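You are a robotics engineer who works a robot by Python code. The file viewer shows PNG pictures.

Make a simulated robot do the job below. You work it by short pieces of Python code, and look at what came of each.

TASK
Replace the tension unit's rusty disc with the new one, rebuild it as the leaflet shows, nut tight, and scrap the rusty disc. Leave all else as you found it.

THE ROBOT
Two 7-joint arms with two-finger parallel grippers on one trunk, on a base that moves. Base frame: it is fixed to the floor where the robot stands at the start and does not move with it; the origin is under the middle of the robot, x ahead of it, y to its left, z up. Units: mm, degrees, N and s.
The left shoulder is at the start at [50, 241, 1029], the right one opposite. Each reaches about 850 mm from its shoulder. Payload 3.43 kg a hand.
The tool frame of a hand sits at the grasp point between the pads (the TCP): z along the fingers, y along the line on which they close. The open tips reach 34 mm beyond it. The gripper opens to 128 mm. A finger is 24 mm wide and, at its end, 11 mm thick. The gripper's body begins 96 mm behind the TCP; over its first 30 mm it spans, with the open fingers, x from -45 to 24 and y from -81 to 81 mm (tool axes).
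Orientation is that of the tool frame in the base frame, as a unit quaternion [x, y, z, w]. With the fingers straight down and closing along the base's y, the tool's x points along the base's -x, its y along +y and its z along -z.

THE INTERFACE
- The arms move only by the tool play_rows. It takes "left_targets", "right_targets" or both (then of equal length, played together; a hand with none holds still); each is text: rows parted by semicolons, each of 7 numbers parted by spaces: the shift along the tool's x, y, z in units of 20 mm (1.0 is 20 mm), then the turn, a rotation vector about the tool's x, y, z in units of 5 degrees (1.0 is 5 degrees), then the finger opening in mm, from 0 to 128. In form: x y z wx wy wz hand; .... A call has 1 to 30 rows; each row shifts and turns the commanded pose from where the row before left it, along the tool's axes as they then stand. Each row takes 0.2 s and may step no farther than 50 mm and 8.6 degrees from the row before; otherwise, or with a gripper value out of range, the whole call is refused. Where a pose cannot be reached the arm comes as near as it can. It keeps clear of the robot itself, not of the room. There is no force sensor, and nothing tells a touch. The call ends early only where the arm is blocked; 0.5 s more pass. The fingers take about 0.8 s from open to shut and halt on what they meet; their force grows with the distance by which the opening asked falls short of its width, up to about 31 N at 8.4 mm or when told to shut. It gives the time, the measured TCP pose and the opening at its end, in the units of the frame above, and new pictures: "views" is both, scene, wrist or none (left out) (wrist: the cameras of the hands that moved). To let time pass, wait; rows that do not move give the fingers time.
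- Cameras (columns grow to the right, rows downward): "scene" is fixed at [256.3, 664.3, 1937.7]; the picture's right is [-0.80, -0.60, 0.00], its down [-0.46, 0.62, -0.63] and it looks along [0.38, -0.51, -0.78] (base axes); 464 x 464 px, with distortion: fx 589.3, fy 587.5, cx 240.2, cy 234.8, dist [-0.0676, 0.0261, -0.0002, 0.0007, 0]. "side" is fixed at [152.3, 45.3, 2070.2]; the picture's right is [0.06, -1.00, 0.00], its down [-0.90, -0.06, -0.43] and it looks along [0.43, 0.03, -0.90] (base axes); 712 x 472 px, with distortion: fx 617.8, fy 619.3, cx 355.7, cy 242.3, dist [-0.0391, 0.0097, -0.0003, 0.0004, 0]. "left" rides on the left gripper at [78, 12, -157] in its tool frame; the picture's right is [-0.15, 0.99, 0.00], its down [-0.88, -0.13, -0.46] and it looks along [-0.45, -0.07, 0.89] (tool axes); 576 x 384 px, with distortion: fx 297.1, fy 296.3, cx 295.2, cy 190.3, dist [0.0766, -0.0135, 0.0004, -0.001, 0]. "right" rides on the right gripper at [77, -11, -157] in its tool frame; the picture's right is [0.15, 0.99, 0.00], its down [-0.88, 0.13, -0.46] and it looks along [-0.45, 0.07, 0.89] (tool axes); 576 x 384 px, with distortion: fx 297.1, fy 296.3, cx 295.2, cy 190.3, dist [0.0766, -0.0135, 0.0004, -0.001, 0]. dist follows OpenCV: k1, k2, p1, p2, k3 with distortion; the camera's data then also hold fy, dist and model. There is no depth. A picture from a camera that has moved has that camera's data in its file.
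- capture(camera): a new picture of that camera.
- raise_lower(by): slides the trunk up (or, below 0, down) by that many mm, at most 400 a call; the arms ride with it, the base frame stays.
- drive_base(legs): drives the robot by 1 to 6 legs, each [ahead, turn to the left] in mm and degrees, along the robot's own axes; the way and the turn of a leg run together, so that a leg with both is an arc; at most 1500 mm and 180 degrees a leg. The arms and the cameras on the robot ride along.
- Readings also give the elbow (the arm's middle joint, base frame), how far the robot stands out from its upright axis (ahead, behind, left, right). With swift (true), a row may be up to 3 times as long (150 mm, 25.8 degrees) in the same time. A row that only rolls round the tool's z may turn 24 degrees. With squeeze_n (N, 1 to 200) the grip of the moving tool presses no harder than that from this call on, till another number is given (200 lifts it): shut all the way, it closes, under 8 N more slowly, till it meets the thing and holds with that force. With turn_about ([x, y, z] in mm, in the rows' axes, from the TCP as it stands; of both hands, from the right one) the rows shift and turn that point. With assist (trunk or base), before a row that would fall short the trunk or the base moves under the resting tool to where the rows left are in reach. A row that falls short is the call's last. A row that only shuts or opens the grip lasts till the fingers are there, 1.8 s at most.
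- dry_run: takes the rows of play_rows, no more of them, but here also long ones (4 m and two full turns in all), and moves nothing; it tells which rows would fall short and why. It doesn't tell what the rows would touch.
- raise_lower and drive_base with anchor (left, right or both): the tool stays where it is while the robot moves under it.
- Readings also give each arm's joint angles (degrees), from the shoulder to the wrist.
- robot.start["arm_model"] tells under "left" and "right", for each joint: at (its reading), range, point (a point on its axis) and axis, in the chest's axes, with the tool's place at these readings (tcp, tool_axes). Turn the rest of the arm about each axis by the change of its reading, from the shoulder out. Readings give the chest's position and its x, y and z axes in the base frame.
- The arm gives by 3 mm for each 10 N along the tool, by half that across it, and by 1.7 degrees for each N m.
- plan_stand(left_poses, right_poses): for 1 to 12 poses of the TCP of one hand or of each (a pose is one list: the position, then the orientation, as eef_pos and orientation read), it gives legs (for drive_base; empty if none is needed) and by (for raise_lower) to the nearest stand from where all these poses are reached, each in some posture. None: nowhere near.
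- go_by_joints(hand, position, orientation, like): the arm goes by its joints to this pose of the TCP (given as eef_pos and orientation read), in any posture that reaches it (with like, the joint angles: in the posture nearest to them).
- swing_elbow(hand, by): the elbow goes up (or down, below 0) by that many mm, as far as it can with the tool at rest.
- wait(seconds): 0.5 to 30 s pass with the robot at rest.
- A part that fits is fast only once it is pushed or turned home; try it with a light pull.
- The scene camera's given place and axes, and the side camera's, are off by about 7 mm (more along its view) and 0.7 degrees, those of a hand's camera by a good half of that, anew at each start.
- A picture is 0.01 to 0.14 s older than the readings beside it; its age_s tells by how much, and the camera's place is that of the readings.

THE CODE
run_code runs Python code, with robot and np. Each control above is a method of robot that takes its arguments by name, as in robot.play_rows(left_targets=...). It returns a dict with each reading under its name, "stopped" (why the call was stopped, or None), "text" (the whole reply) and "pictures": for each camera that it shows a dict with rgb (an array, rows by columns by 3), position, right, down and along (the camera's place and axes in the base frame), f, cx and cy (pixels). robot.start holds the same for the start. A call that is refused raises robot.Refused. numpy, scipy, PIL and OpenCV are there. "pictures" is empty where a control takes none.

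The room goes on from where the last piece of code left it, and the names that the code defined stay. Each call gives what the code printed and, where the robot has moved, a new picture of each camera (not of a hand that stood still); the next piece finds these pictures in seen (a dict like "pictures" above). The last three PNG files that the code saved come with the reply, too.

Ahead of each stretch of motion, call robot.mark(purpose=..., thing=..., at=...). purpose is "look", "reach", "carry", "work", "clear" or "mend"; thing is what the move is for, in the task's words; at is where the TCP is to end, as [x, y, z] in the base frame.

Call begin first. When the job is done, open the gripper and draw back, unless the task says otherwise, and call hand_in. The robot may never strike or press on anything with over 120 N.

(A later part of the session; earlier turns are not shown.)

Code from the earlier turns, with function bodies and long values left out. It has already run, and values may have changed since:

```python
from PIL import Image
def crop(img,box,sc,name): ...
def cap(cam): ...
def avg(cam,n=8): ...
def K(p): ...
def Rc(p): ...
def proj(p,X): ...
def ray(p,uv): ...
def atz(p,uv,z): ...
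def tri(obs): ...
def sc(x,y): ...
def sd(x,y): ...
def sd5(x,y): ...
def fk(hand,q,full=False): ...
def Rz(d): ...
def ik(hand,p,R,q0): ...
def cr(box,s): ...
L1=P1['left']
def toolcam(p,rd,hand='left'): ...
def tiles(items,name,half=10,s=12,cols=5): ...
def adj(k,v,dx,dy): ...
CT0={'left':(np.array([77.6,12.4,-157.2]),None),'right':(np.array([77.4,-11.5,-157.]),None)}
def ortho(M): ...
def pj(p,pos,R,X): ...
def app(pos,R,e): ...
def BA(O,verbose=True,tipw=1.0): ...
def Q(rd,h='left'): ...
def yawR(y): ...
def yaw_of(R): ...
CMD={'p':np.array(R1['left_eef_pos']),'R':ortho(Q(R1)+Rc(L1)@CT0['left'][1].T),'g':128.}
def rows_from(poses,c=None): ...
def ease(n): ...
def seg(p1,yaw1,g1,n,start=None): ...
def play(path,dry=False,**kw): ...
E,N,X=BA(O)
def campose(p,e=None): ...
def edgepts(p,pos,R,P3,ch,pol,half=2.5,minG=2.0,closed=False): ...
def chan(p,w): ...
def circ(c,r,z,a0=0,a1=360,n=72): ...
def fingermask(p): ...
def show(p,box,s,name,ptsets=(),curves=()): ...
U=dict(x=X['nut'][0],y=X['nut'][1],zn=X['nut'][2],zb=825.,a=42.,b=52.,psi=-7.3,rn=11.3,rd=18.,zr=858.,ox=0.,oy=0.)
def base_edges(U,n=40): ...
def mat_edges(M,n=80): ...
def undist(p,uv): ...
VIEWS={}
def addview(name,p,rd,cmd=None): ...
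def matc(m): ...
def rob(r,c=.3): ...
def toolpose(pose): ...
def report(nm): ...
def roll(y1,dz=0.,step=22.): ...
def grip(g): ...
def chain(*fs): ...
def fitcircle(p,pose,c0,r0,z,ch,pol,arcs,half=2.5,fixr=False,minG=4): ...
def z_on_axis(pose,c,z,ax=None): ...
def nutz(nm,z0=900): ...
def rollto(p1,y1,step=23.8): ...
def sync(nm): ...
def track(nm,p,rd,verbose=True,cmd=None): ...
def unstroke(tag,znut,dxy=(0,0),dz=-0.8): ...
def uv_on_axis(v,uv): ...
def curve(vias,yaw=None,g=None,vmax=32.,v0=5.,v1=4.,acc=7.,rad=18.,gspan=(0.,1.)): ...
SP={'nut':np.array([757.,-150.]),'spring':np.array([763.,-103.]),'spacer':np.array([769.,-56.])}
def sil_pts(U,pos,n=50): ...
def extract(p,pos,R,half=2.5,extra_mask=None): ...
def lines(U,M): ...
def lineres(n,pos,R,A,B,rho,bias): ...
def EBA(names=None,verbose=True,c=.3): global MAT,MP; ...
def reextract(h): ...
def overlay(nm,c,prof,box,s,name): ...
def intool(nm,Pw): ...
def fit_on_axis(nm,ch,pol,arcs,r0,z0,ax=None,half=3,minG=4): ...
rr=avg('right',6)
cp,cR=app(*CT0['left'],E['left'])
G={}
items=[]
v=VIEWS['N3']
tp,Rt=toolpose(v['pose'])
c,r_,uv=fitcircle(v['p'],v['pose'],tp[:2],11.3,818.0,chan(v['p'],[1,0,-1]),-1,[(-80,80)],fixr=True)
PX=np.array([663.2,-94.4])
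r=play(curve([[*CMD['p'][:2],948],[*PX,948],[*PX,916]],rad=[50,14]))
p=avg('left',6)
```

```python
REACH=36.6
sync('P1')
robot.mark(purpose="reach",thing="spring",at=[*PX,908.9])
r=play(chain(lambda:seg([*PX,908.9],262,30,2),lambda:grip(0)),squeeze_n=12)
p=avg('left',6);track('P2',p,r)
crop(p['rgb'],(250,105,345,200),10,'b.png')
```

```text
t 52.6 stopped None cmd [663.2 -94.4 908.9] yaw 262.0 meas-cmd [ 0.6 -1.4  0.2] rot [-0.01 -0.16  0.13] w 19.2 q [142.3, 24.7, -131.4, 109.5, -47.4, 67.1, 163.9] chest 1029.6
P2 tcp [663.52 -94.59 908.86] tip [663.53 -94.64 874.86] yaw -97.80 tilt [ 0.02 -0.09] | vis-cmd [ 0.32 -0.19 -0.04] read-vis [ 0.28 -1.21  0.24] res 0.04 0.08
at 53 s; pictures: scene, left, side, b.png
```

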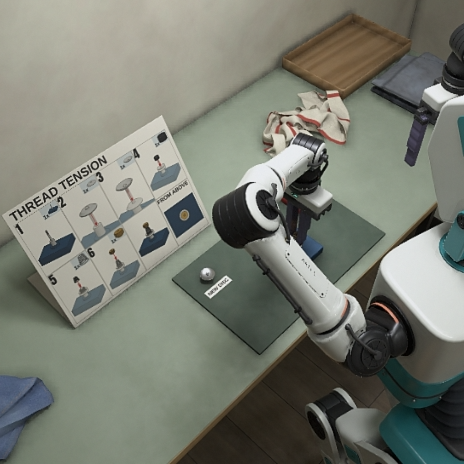

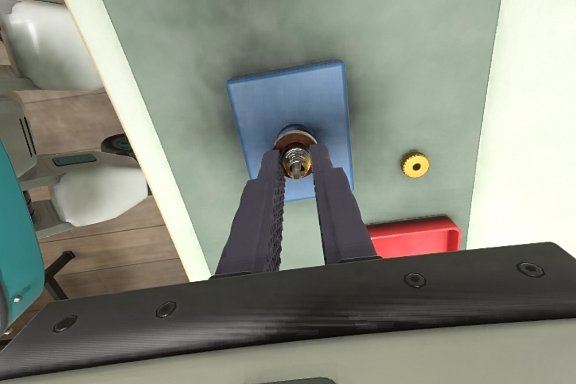

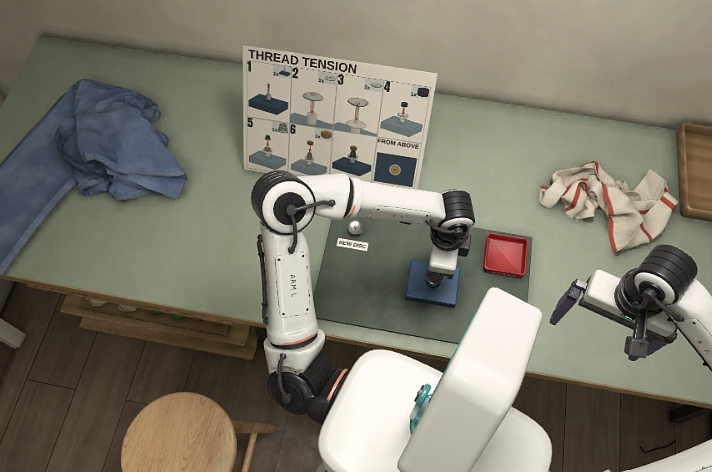

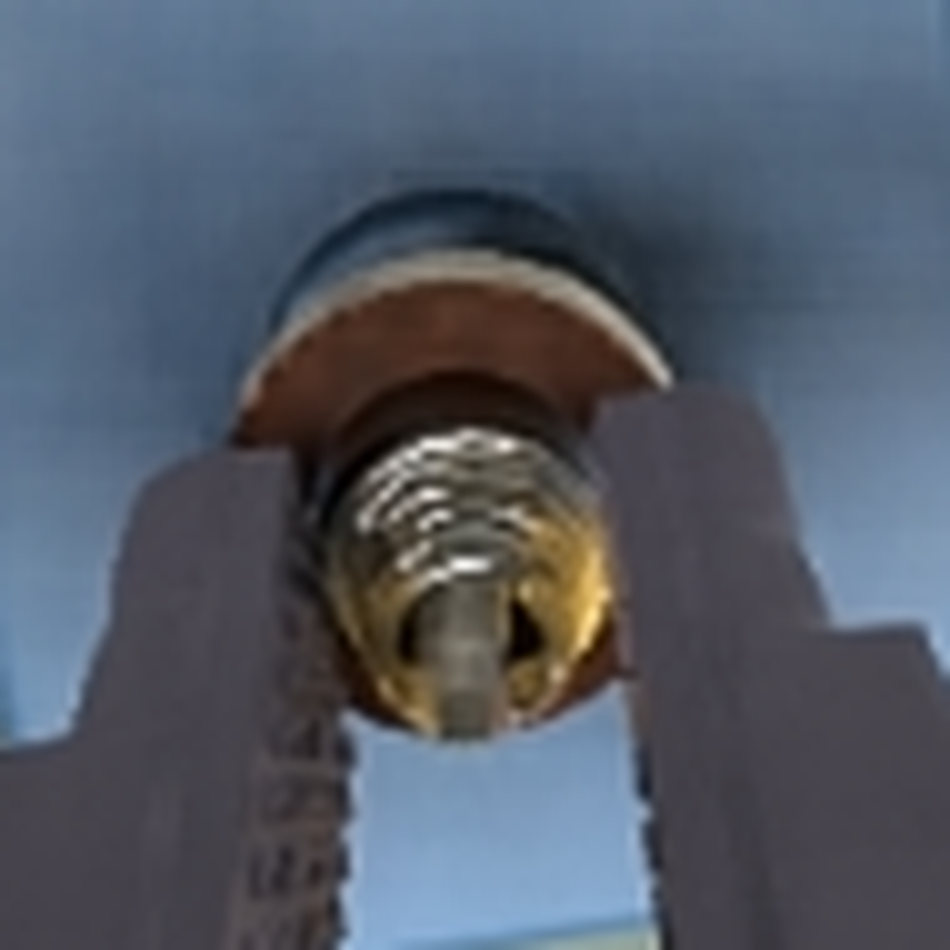

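```python
sync('P2')
robot.mark(purpose="carry",thing="spring",at=[*SP['spring'],843.5])
r=play(curve([[*CMD['p'][:2],944]],vmax=12,v0=3,v1=6,acc=4))
p=avg('left',6);track('P3',p,r)
crop(p['rgb'],(250,95,345,190),10,'b.png')
rr=avg('right',4);crop(rr['rgb'],(462,140,552,225),11,'a.png')
```

```text
t 54.0 stopped None cmd [663.52 -94.59 944.  ] yaw 262.0 meas-cmd [-0.52 -0.21  1.6 ] rot [-0.01 -0.16  0.13] w 18.8 q [145.0, 25.5, -129.3, 106.7, -44.4, 72.5, 162.1] chest 1029.6
P3 tcp [663.2  -94.4  943.99] tip [663.24 -94.45 909.99] yaw -97.78 tilt [ 0.07 -0.08] | vis-cmd [-0.32  0.18 -0.01] read-vis [-0.2  -0.4   1.61] res 0.04 0.08
at 54 s; pictures: scene, left, side, b.png, a.png
```

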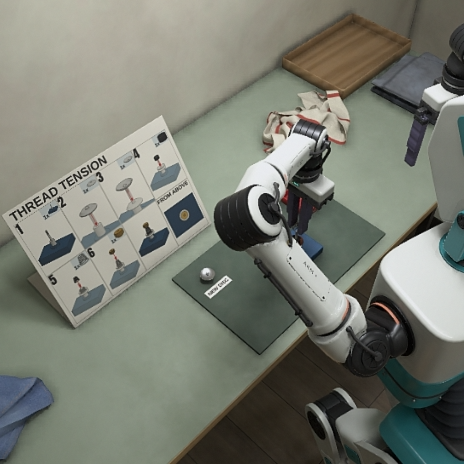

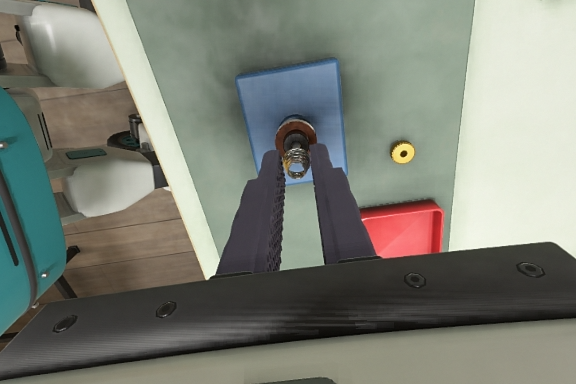

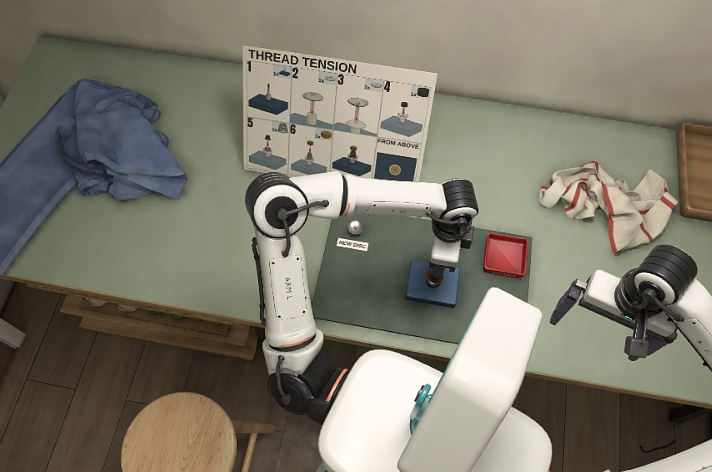

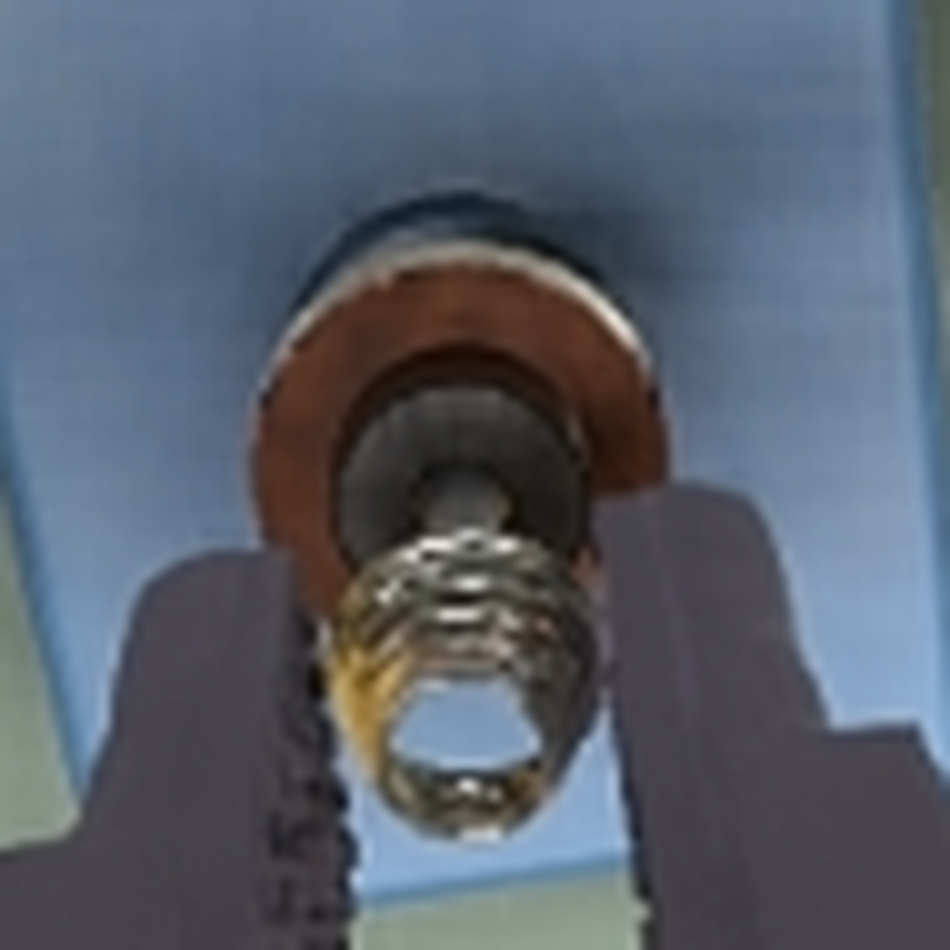

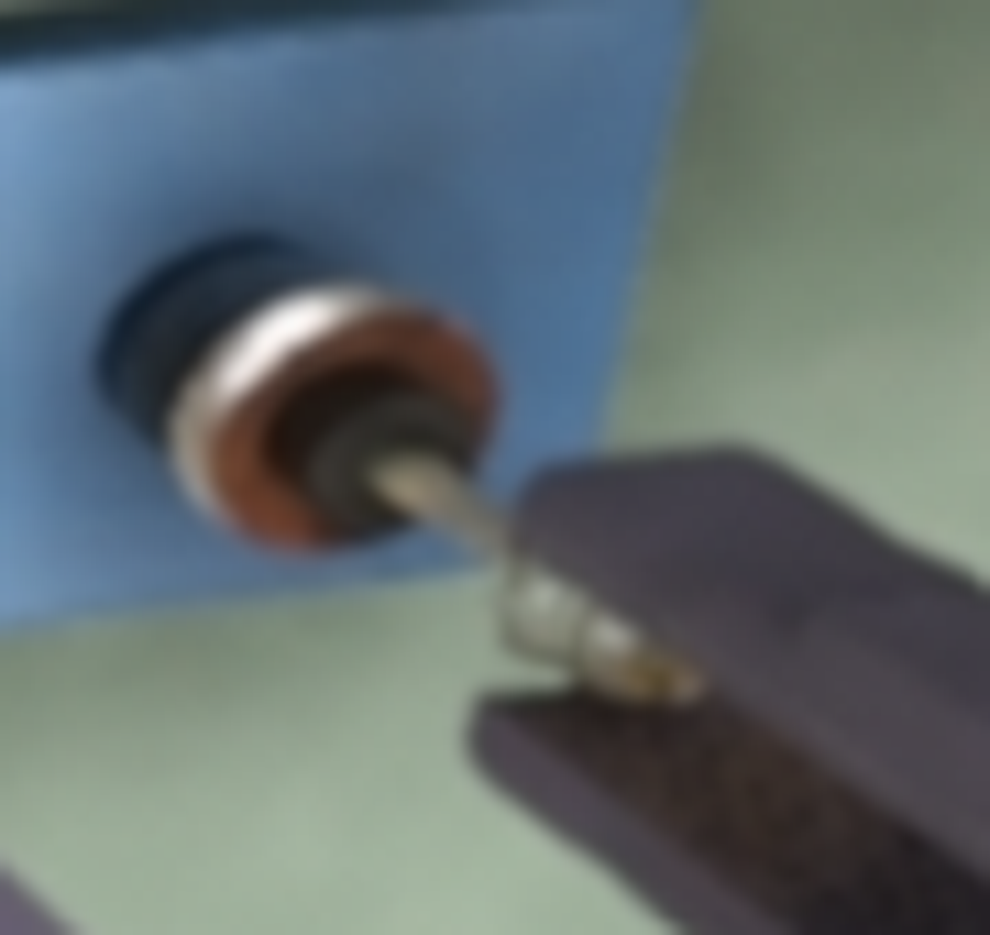

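```python
sync('P3')
r=play(curve([[*SP['spring'],944],[*SP['spring'],843.0]],rad=[45],v1=3))
p=avg('left',6);track('P4',p,r)
crop(p['rgb'],(250,105,345,200),8,'b.png')
crop(p['rgb'],(0,60,160,200),8,'a.png')
```

```text
t 56.2 stopped None cmd [ 763. -103.  843.] yaw 262.0 meas-cmd [ 0.5 -0.7  1.6] rot [-0.01 -0.16  0.13] w 18.8 q [125.9, 24.0, -133.0, 91.5, -55.2, 66.9, 153.4] chest 1029.4
P4 tcp [ 762.88 -103.52  844.87] tip [ 762.91 -103.58  810.87] yaw -97.83 tilt [ 0.06 -0.09] | vis-cmd [-0.12 -0.52  1.87] read-vis [ 0.62 -0.18 -0.27] res 0.04 0.11
at 56 s; pictures: scene, left, side, b.png, a.png
```

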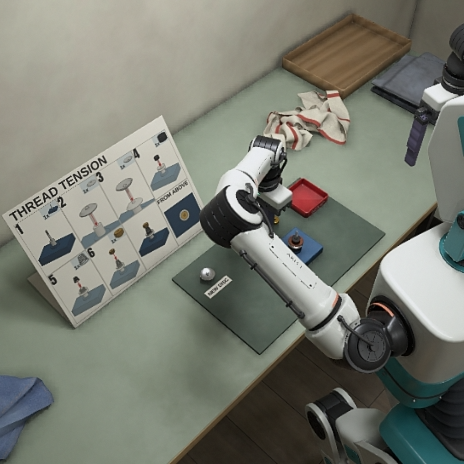

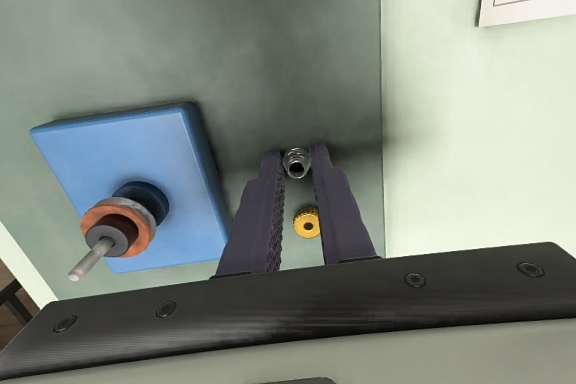

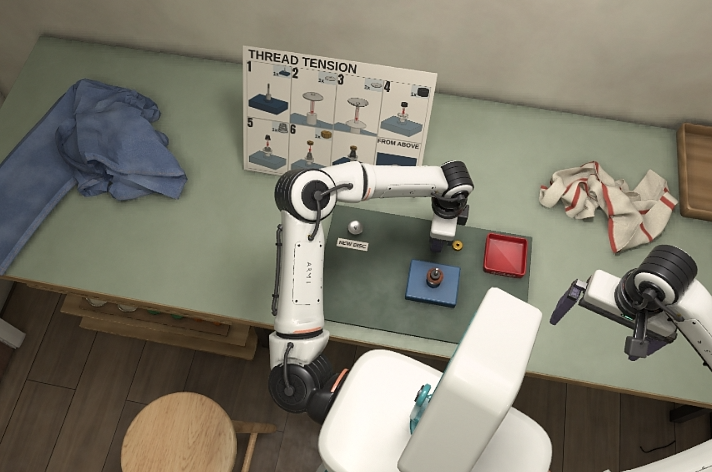

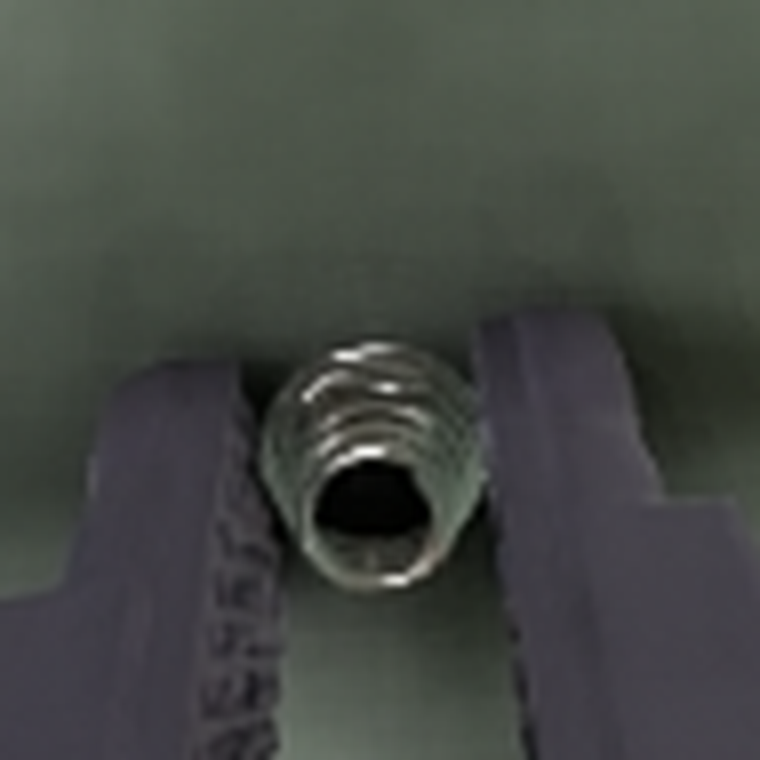

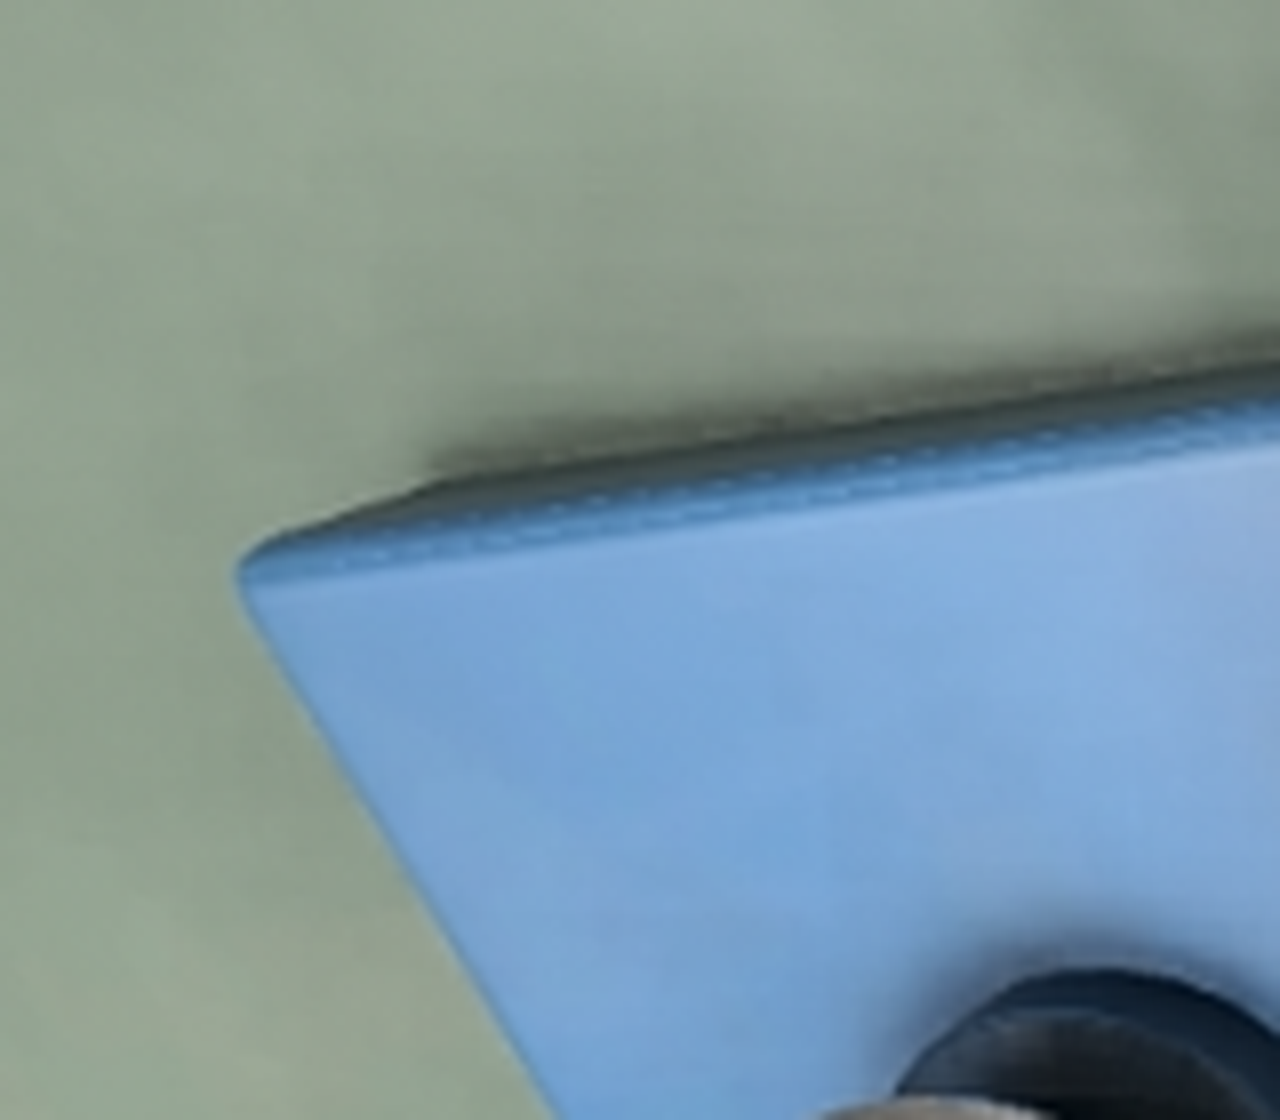

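```python
robot.mark(purpose="clear",thing="spring",at=[*SP['spring'],844])
r=play(grip(32))
p=avg('left',6);track('P5',p,r)
crop(p['rgb'],(250,105,345,200),8,'b.png')
print('rust rim',fit_on_axis('P5',chan(p,[1,0,-1]),-1,[(60,300)],17.5,861.7))
overlay('P5',(U['x'],U['y']),[(17.5,861.7,'yellow'),(17.5,853.5,'white'),(10.5,860,'magenta'),(10.5,870.7,'magenta'),(3.5,870.7,'cyan'),(1.8,896.5,'red'),(3,894.5,'red')],(55,170,180,295),9,'a.png')
crop(p['rgb'],(55,170,180,295),9,'c.png')
```

```text
t 57.0 stopped None cmd [ 763. -103.  843.] yaw 262.0 meas-cmd [-0.4 -1.   0.1] rot [-0.01 -0.16  0.13] w 31.5 q [125.7, 23.9, -133.1, 91.6, -55.4, 66.7, 153.5] chest 1029.3
P5 tcp [ 762.81 -103.71  842.49] tip [ 762.85 -103.72  808.49] yaw -97.85 tilt [ 0.08 -0.02] | vis-cmd [-0.19 -0.71 -0.51] read-vis [-0.21 -0.29  0.61] res 0.06 0.09
rust rim (np.float64(17.4), np.float64(861.81), np.float64(-0.1), 60)
at 57 s; pictures: scene, left, side, b.png, a.png, c.png
```

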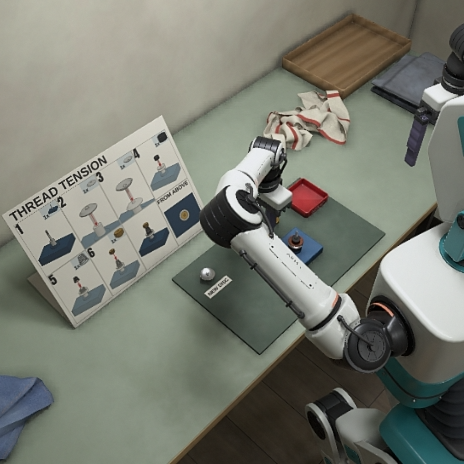

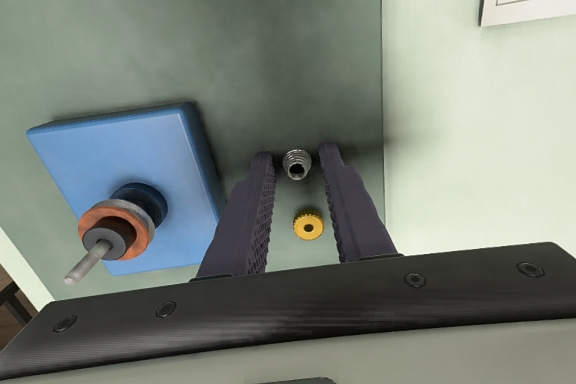

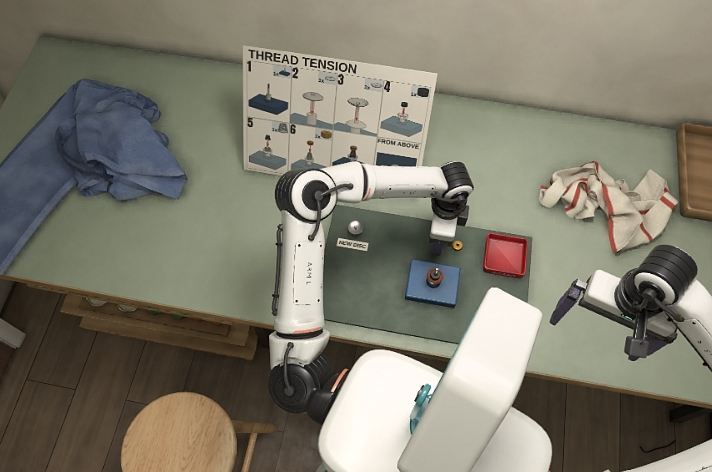

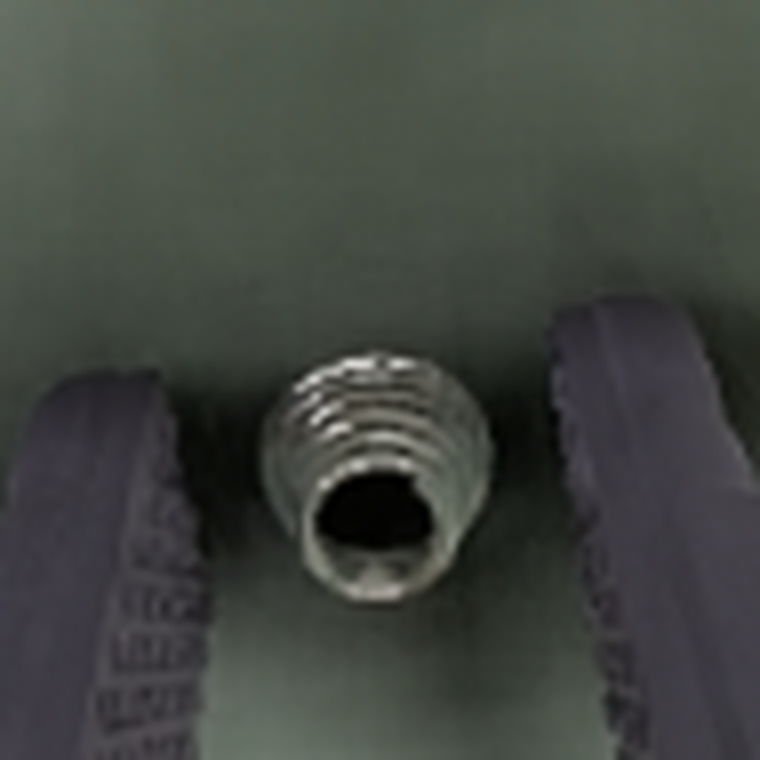

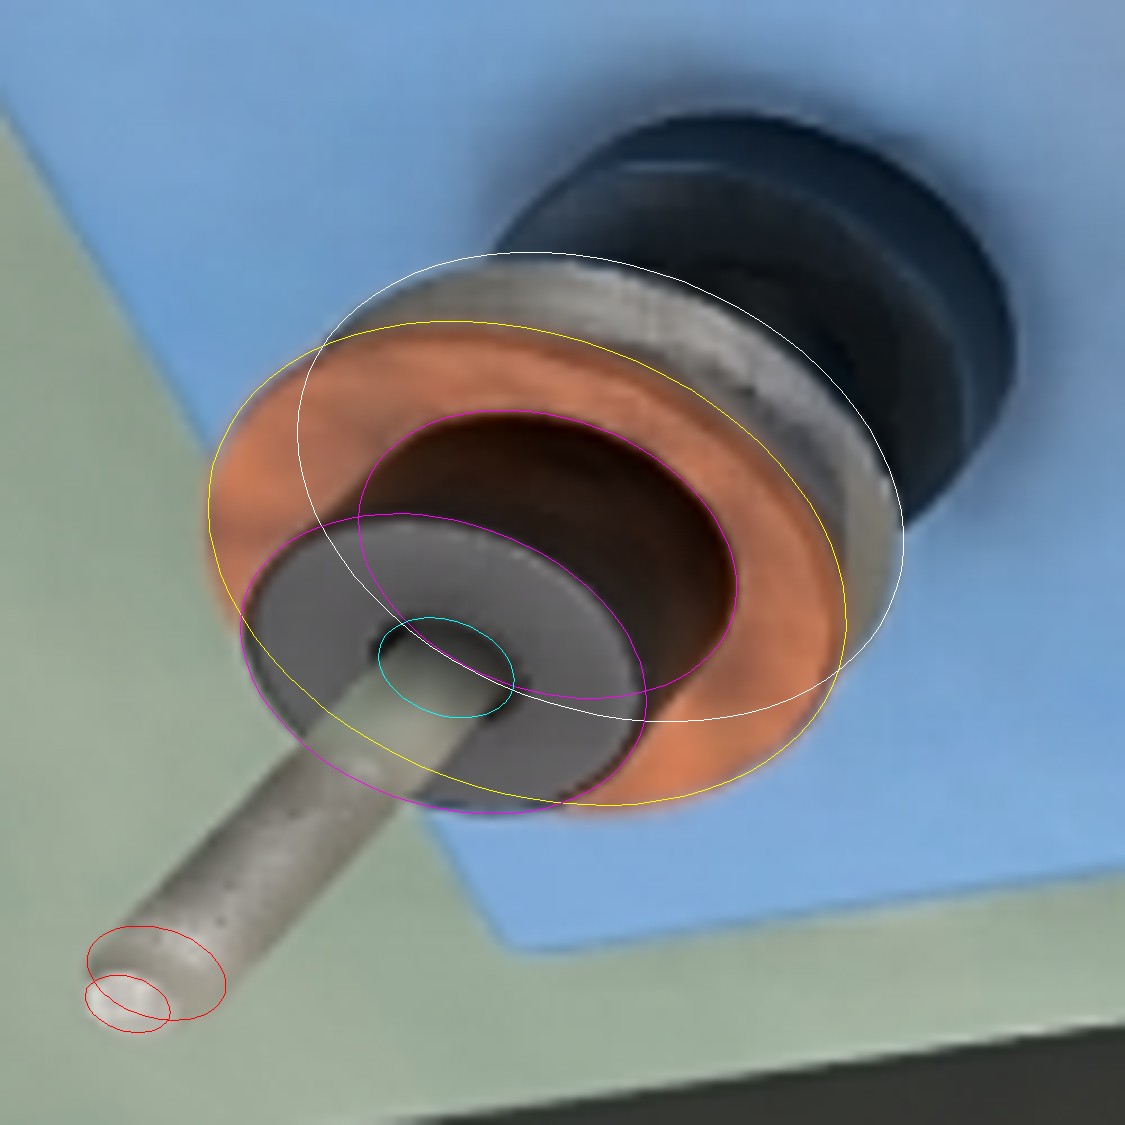

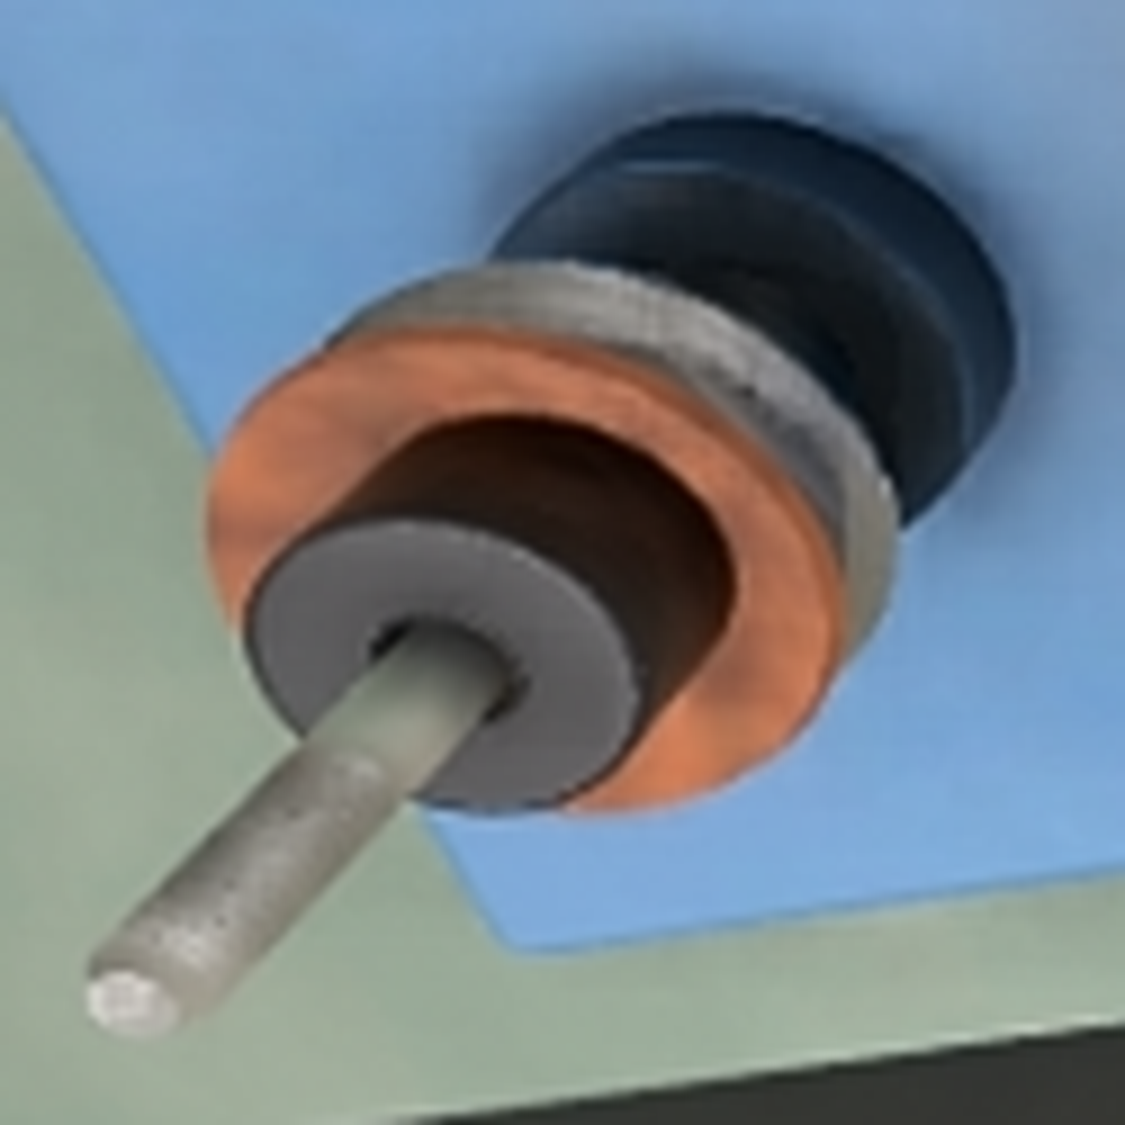

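```python
REACH=35.5;ZMAT=806.7
SPRXY=np.array([762.9,-103.7])
robot.mark(purpose="reach",thing="spacer",at=[*PX,899.8])
CMD['p']=np.array([762.81,-103.71,842.4])
r=play(curve([[*CMD['p'][:2],946],[*PX,946],[*PX,904]],rad=[45,14]))
p=avg('left',6);track('Q1',p,r)
crop(p['rgb'],(250,105,345,200),10,'b.png')
```

```text
t 59.7 stopped None cmd [663.2 -94.4 904. ] yaw 262.0 meas-cmd [-0.5 -0.4 -0.2] rot [-0.01 -0.16  0.13] w 31.5 q [139.2, 26.9, -128.2, 110.2, -51.1, 68.9, 166.6] chest 1029.3
Q1 tcp [662.98 -93.49 903.87] tip [662.99 -93.52 869.87] yaw -97.79 tilt [ 0.01 -0.04] | vis-cmd [-0.22  0.91 -0.13] read-vis [-0.28 -1.31 -0.07] res 0.04 0.08
at 60 s; pictures: scene, left, side, b.png
```

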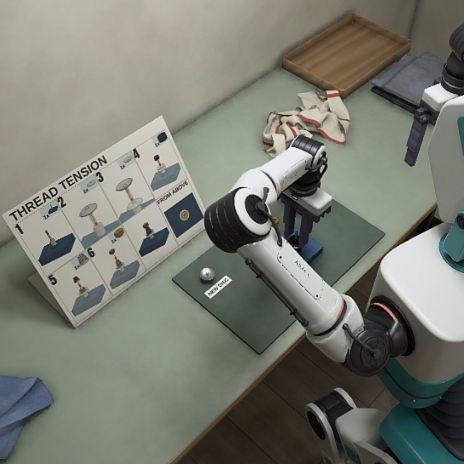

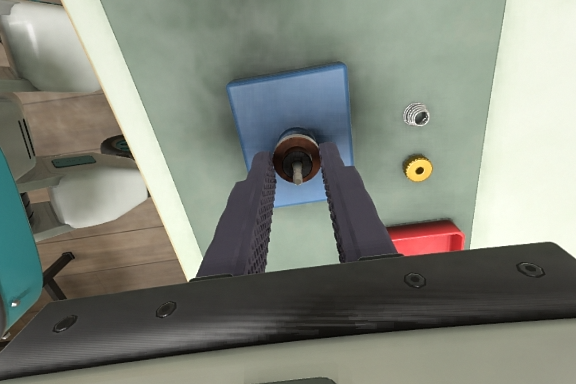

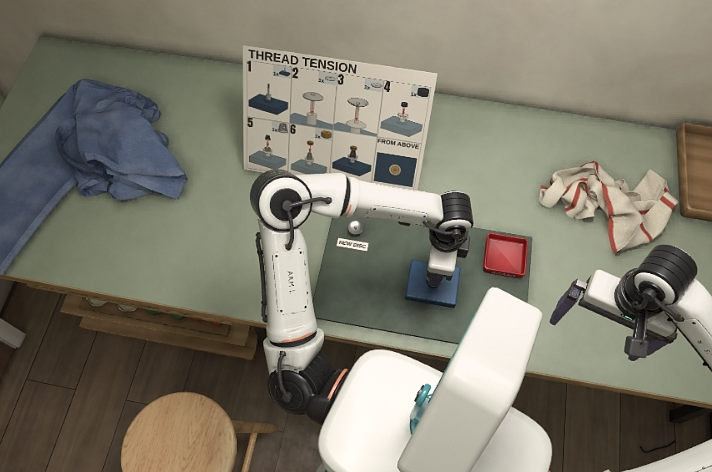

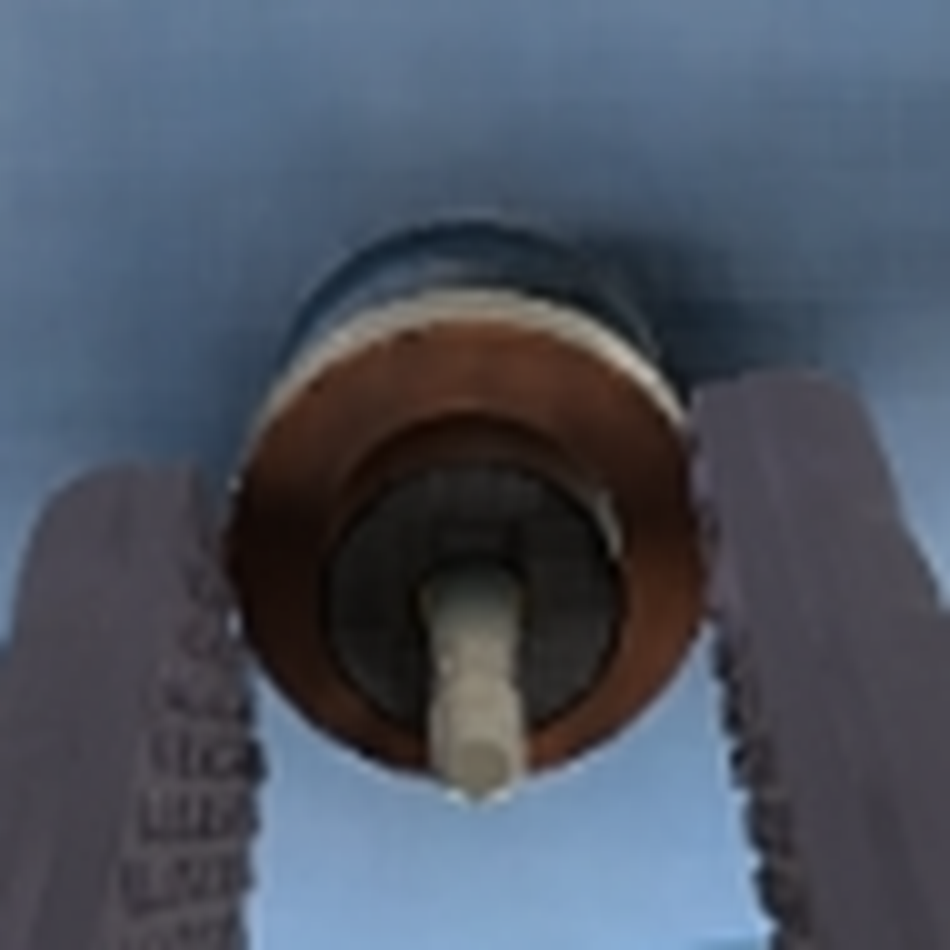

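```python
sync('Q1')
r=play(chain(lambda:seg([*PX,899.9],262,29,2),lambda:grip(0)),squeeze_n=12)
p=avg('left',4);track('Q2',p,r)
crop(p['rgb'],(250,105,345,200),8,'a.png')
if 18<r['left_width']<23:
    robot.mark(purpose="carry",thing="spacer",at=[*SP['spacer'],847])
    r=play(curve([[*CMD['p'][:2],944]],vmax=13,v0=3,v1=7,acc=4))
    p=avg('left',4);track('Q3',p,r)
    crop(p['rgb'],(250,105,345,200),8,'b.png')
    rr=avg('right',4);crop(rr['rgb'],(462,140,552,225),9,'c.png')
```

```text
t 61.4 stopped None cmd [663.2 -94.4 899.9] yaw 262.0 meas-cmd [-0.1 -1.6 -1. ] rot [0.01 0.16 0.13] w 20.4 q [138.6, 26.7, -128.4, 109.9, -51.2, 68.7, 166.4] chest 1029.3
Q2 tcp [663.73 -95.92 899.95] tip [663.59 -95.95 865.95] yaw -97.82 tilt [-0.23 -0.04] | vis-cmd [ 0.53 -1.52  0.05] read-vis [-0.63 -0.08 -1.05] res 0.05 0.09
t 62.8 stopped None cmd [663.2 -94.4 944. ] yaw 262.0 meas-cmd [ 1.5 -1.5  1. ] rot [ 0.16 -0.01  0.21] w 20.3 q [142.1, 27.3, -125.5, 106.2, -47.3, 75.3, 164.2] chest 1029.3
Q3 tcp [664.5  -94.53 945.41] tip [664.46 -94.53 911.41] yaw -97.78 tilt [-0.07 -0.01] | vis-cmd [ 1.3  -0.13  1.41] read-vis [ 0.2  -1.37 -0.41] res 0.05 0.09
at 63 s; pictures: scene, left, side, a.png, b.png, c.png
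```

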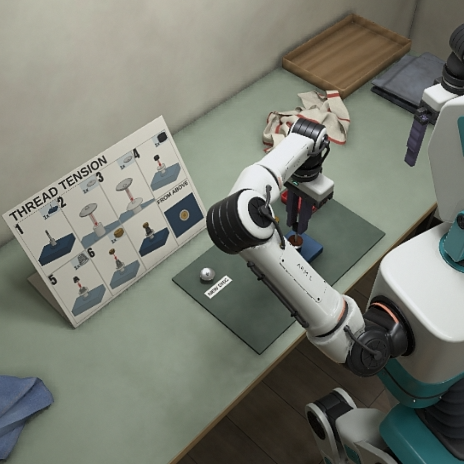

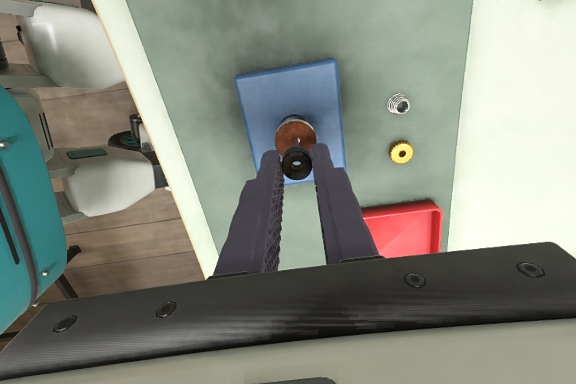

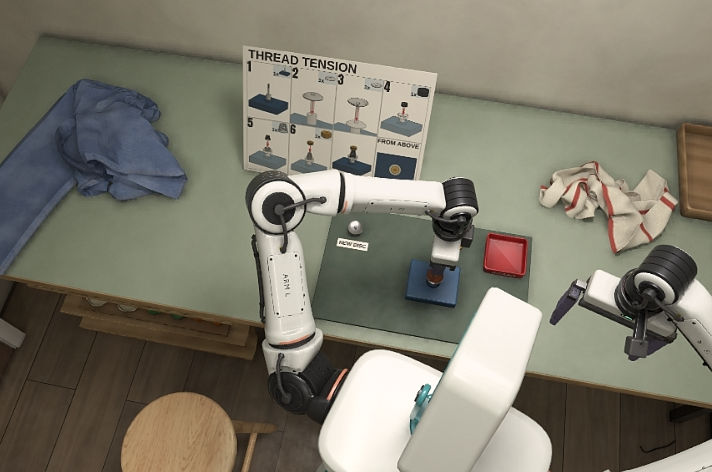

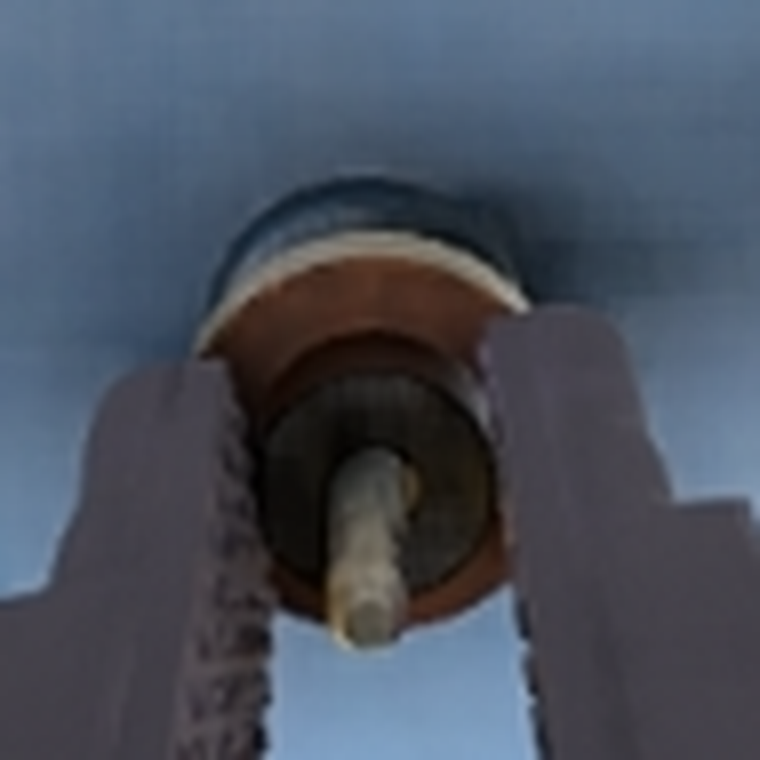

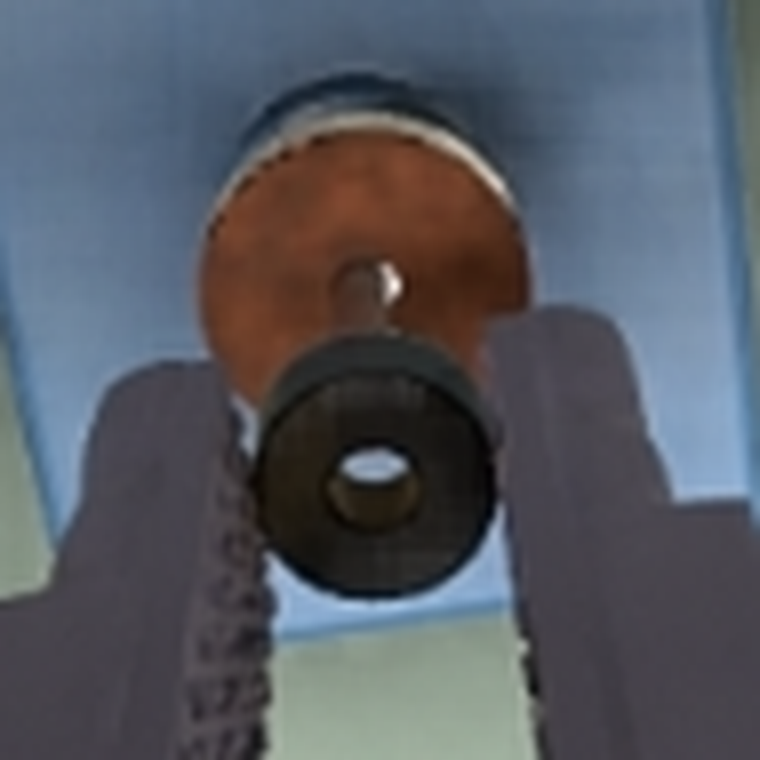

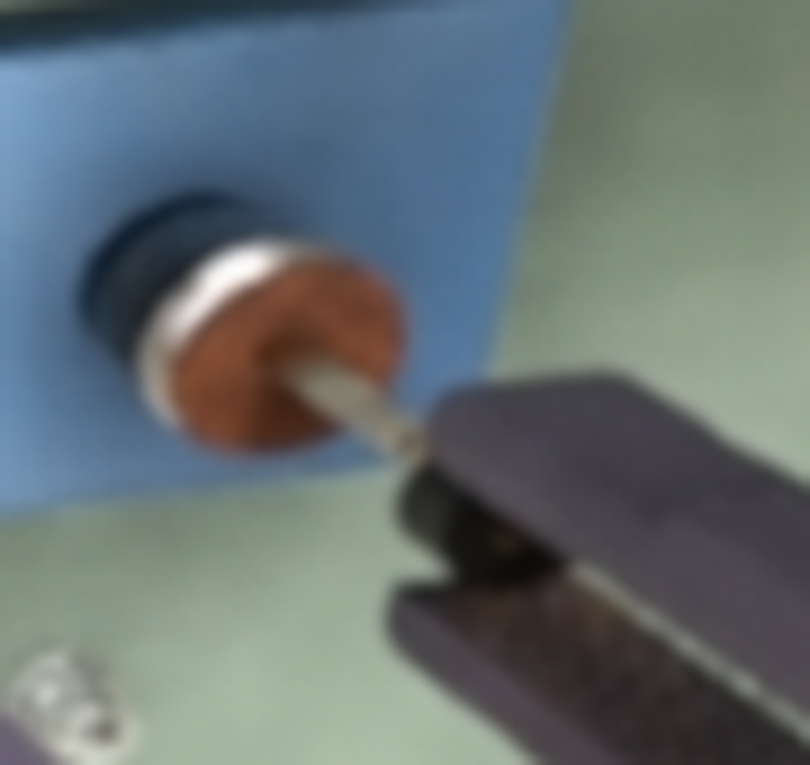

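```python
CMD['p']=CMD['p']+np.array([.6,0,.7])
r=play(curve([[*SP['spacer'],945],[*SP['spacer'],847.0]],rad=[45],v1=3,yaw=258))
p=avg('left',4);track('Q4',p,r)
crop(p['rgb'],(250,105,345,200),8,'b.png')
```

```text
t 65.3 stopped None cmd [769. -56. 847.] yaw 258.0 meas-cmd [ 0.5 -0.4 -0.8] rot [ 0.07 -0.09  0.39] w 20.3 q [125.9, 33.9, -130.6, 96.6, -61.5, 70.6, 149.1] chest 1027.9
Q4 tcp [769.44 -55.9  846.94] tip [769.45 -55.84 812.94] yaw -101.67 tilt [0.01 0.11] | vis-cmd [ 0.44  0.1  -0.06] read-vis [ 0.06 -0.5  -0.74] res 0.05 0.08
at 65 s; pictures: scene, left, side, b.png
```

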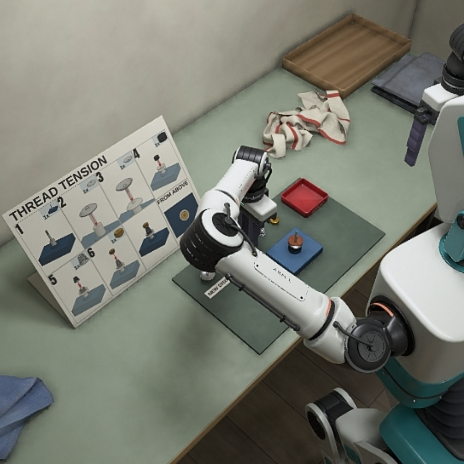

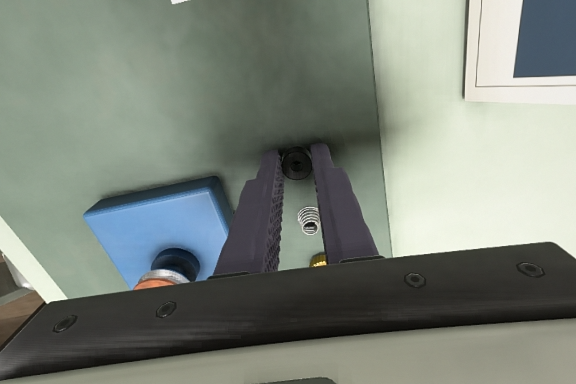

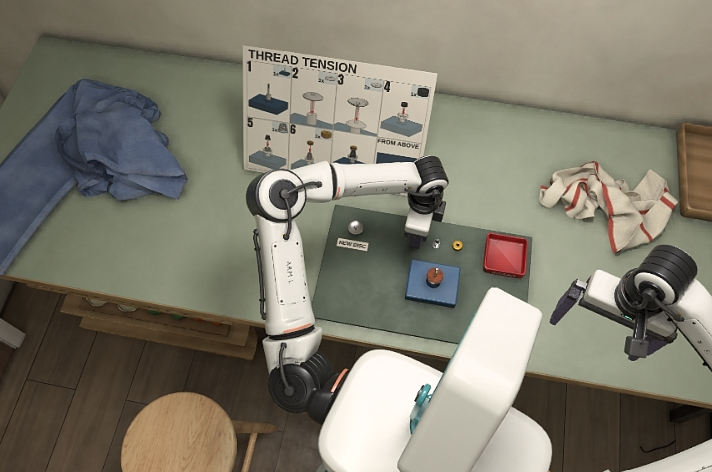

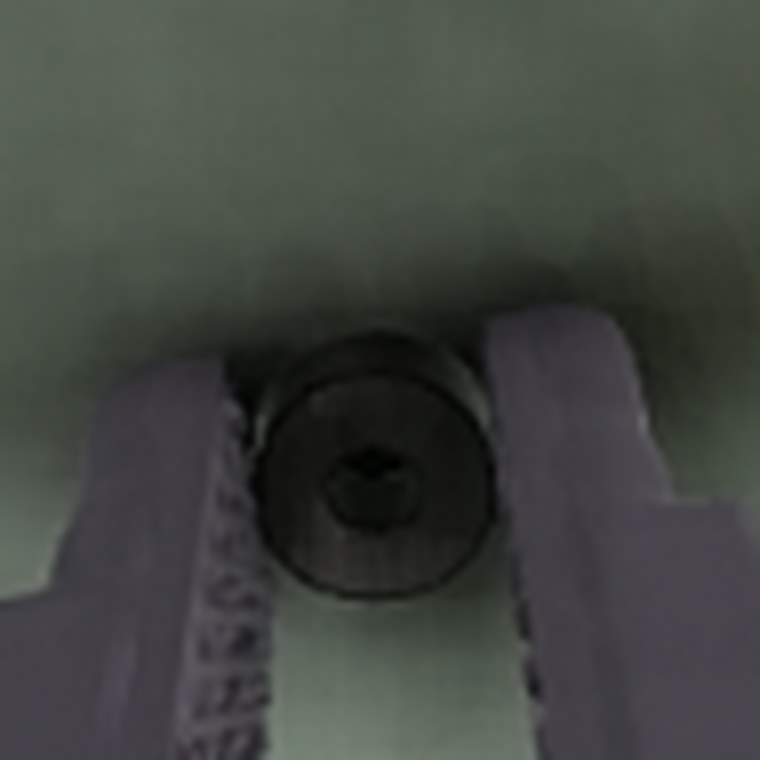

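```python
robot.mark(purpose="clear",thing="spacer",at=[*SP['spacer'],847])
r=play(grip(33))
p=avg('left',4);track('Q5',p,r);crop(p['rgb'],(250,105,345,200),8,'a.png')
sync('Q5')
robot.mark(purpose="reach",thing="rusty disc",at=[*PX,893.6])
r=play(curve([[*CMD['p'][:2],946],[*PX,946],[*PX,893.6]],rad=[45,14],g=47,gspan=(.15,.6)))
p=avg('left',6);track('D1',p,r)
crop(p['rgb'],(245,110,350,215),9,'b.png')
c,r_,uv=fitcircle(p,VIEWS['D1']['pose'],PX,17.5,861.8,chan(p,[1,0,-1]),-1,[(15,345)]);print('rust',c,r_,len(uv),intool('D1',[*c,861.8]))
```

```text
t 66.0 stopped None cmd [769. -56. 847.] yaw 258.0 meas-cmd [ 0.5 -0.3 -0.9] rot [ 0.07 -0.09  0.39] w 32.9 q [125.8, 33.9, -130.6, 96.6, -61.5, 70.6, 149.1] chest 1027.9
Q5 tcp [769.28 -55.79 846.8 ] tip [769.3  -55.73 812.8 ] yaw -101.69 tilt [0.03 0.1 ] | vis-cmd [ 0.28  0.21 -0.2 ] read-vis [ 0.22 -0.51 -0.7 ] res 0.04 0.10
t 68.8 stopped None cmd [663.2 -94.4 893.6] yaw 258.0 meas-cmd [ 0.2 -0.3  0.2] rot [-0.11 -0.23  0.39] w 46.4 q [135.3, 28.6, -125.0, 110.9, -55.3, 70.0, 165.7] chest 1029.1
D1 tcp [662.61 -94.46 892.96] tip [662.69 -94.56 858.96] yaw -101.61 tilt [ 0.14 -0.16] | vis-cmd [-0.59 -0.06 -0.64] read-vis [ 0.79 -0.24  0.84] res 0.04 0.08
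rust [664.02 -94.45] 17.288938313946463 79 [ 0.37  1.29 31.16]
at 69 s; pictures: scene, left, side, a.png, b.png
```

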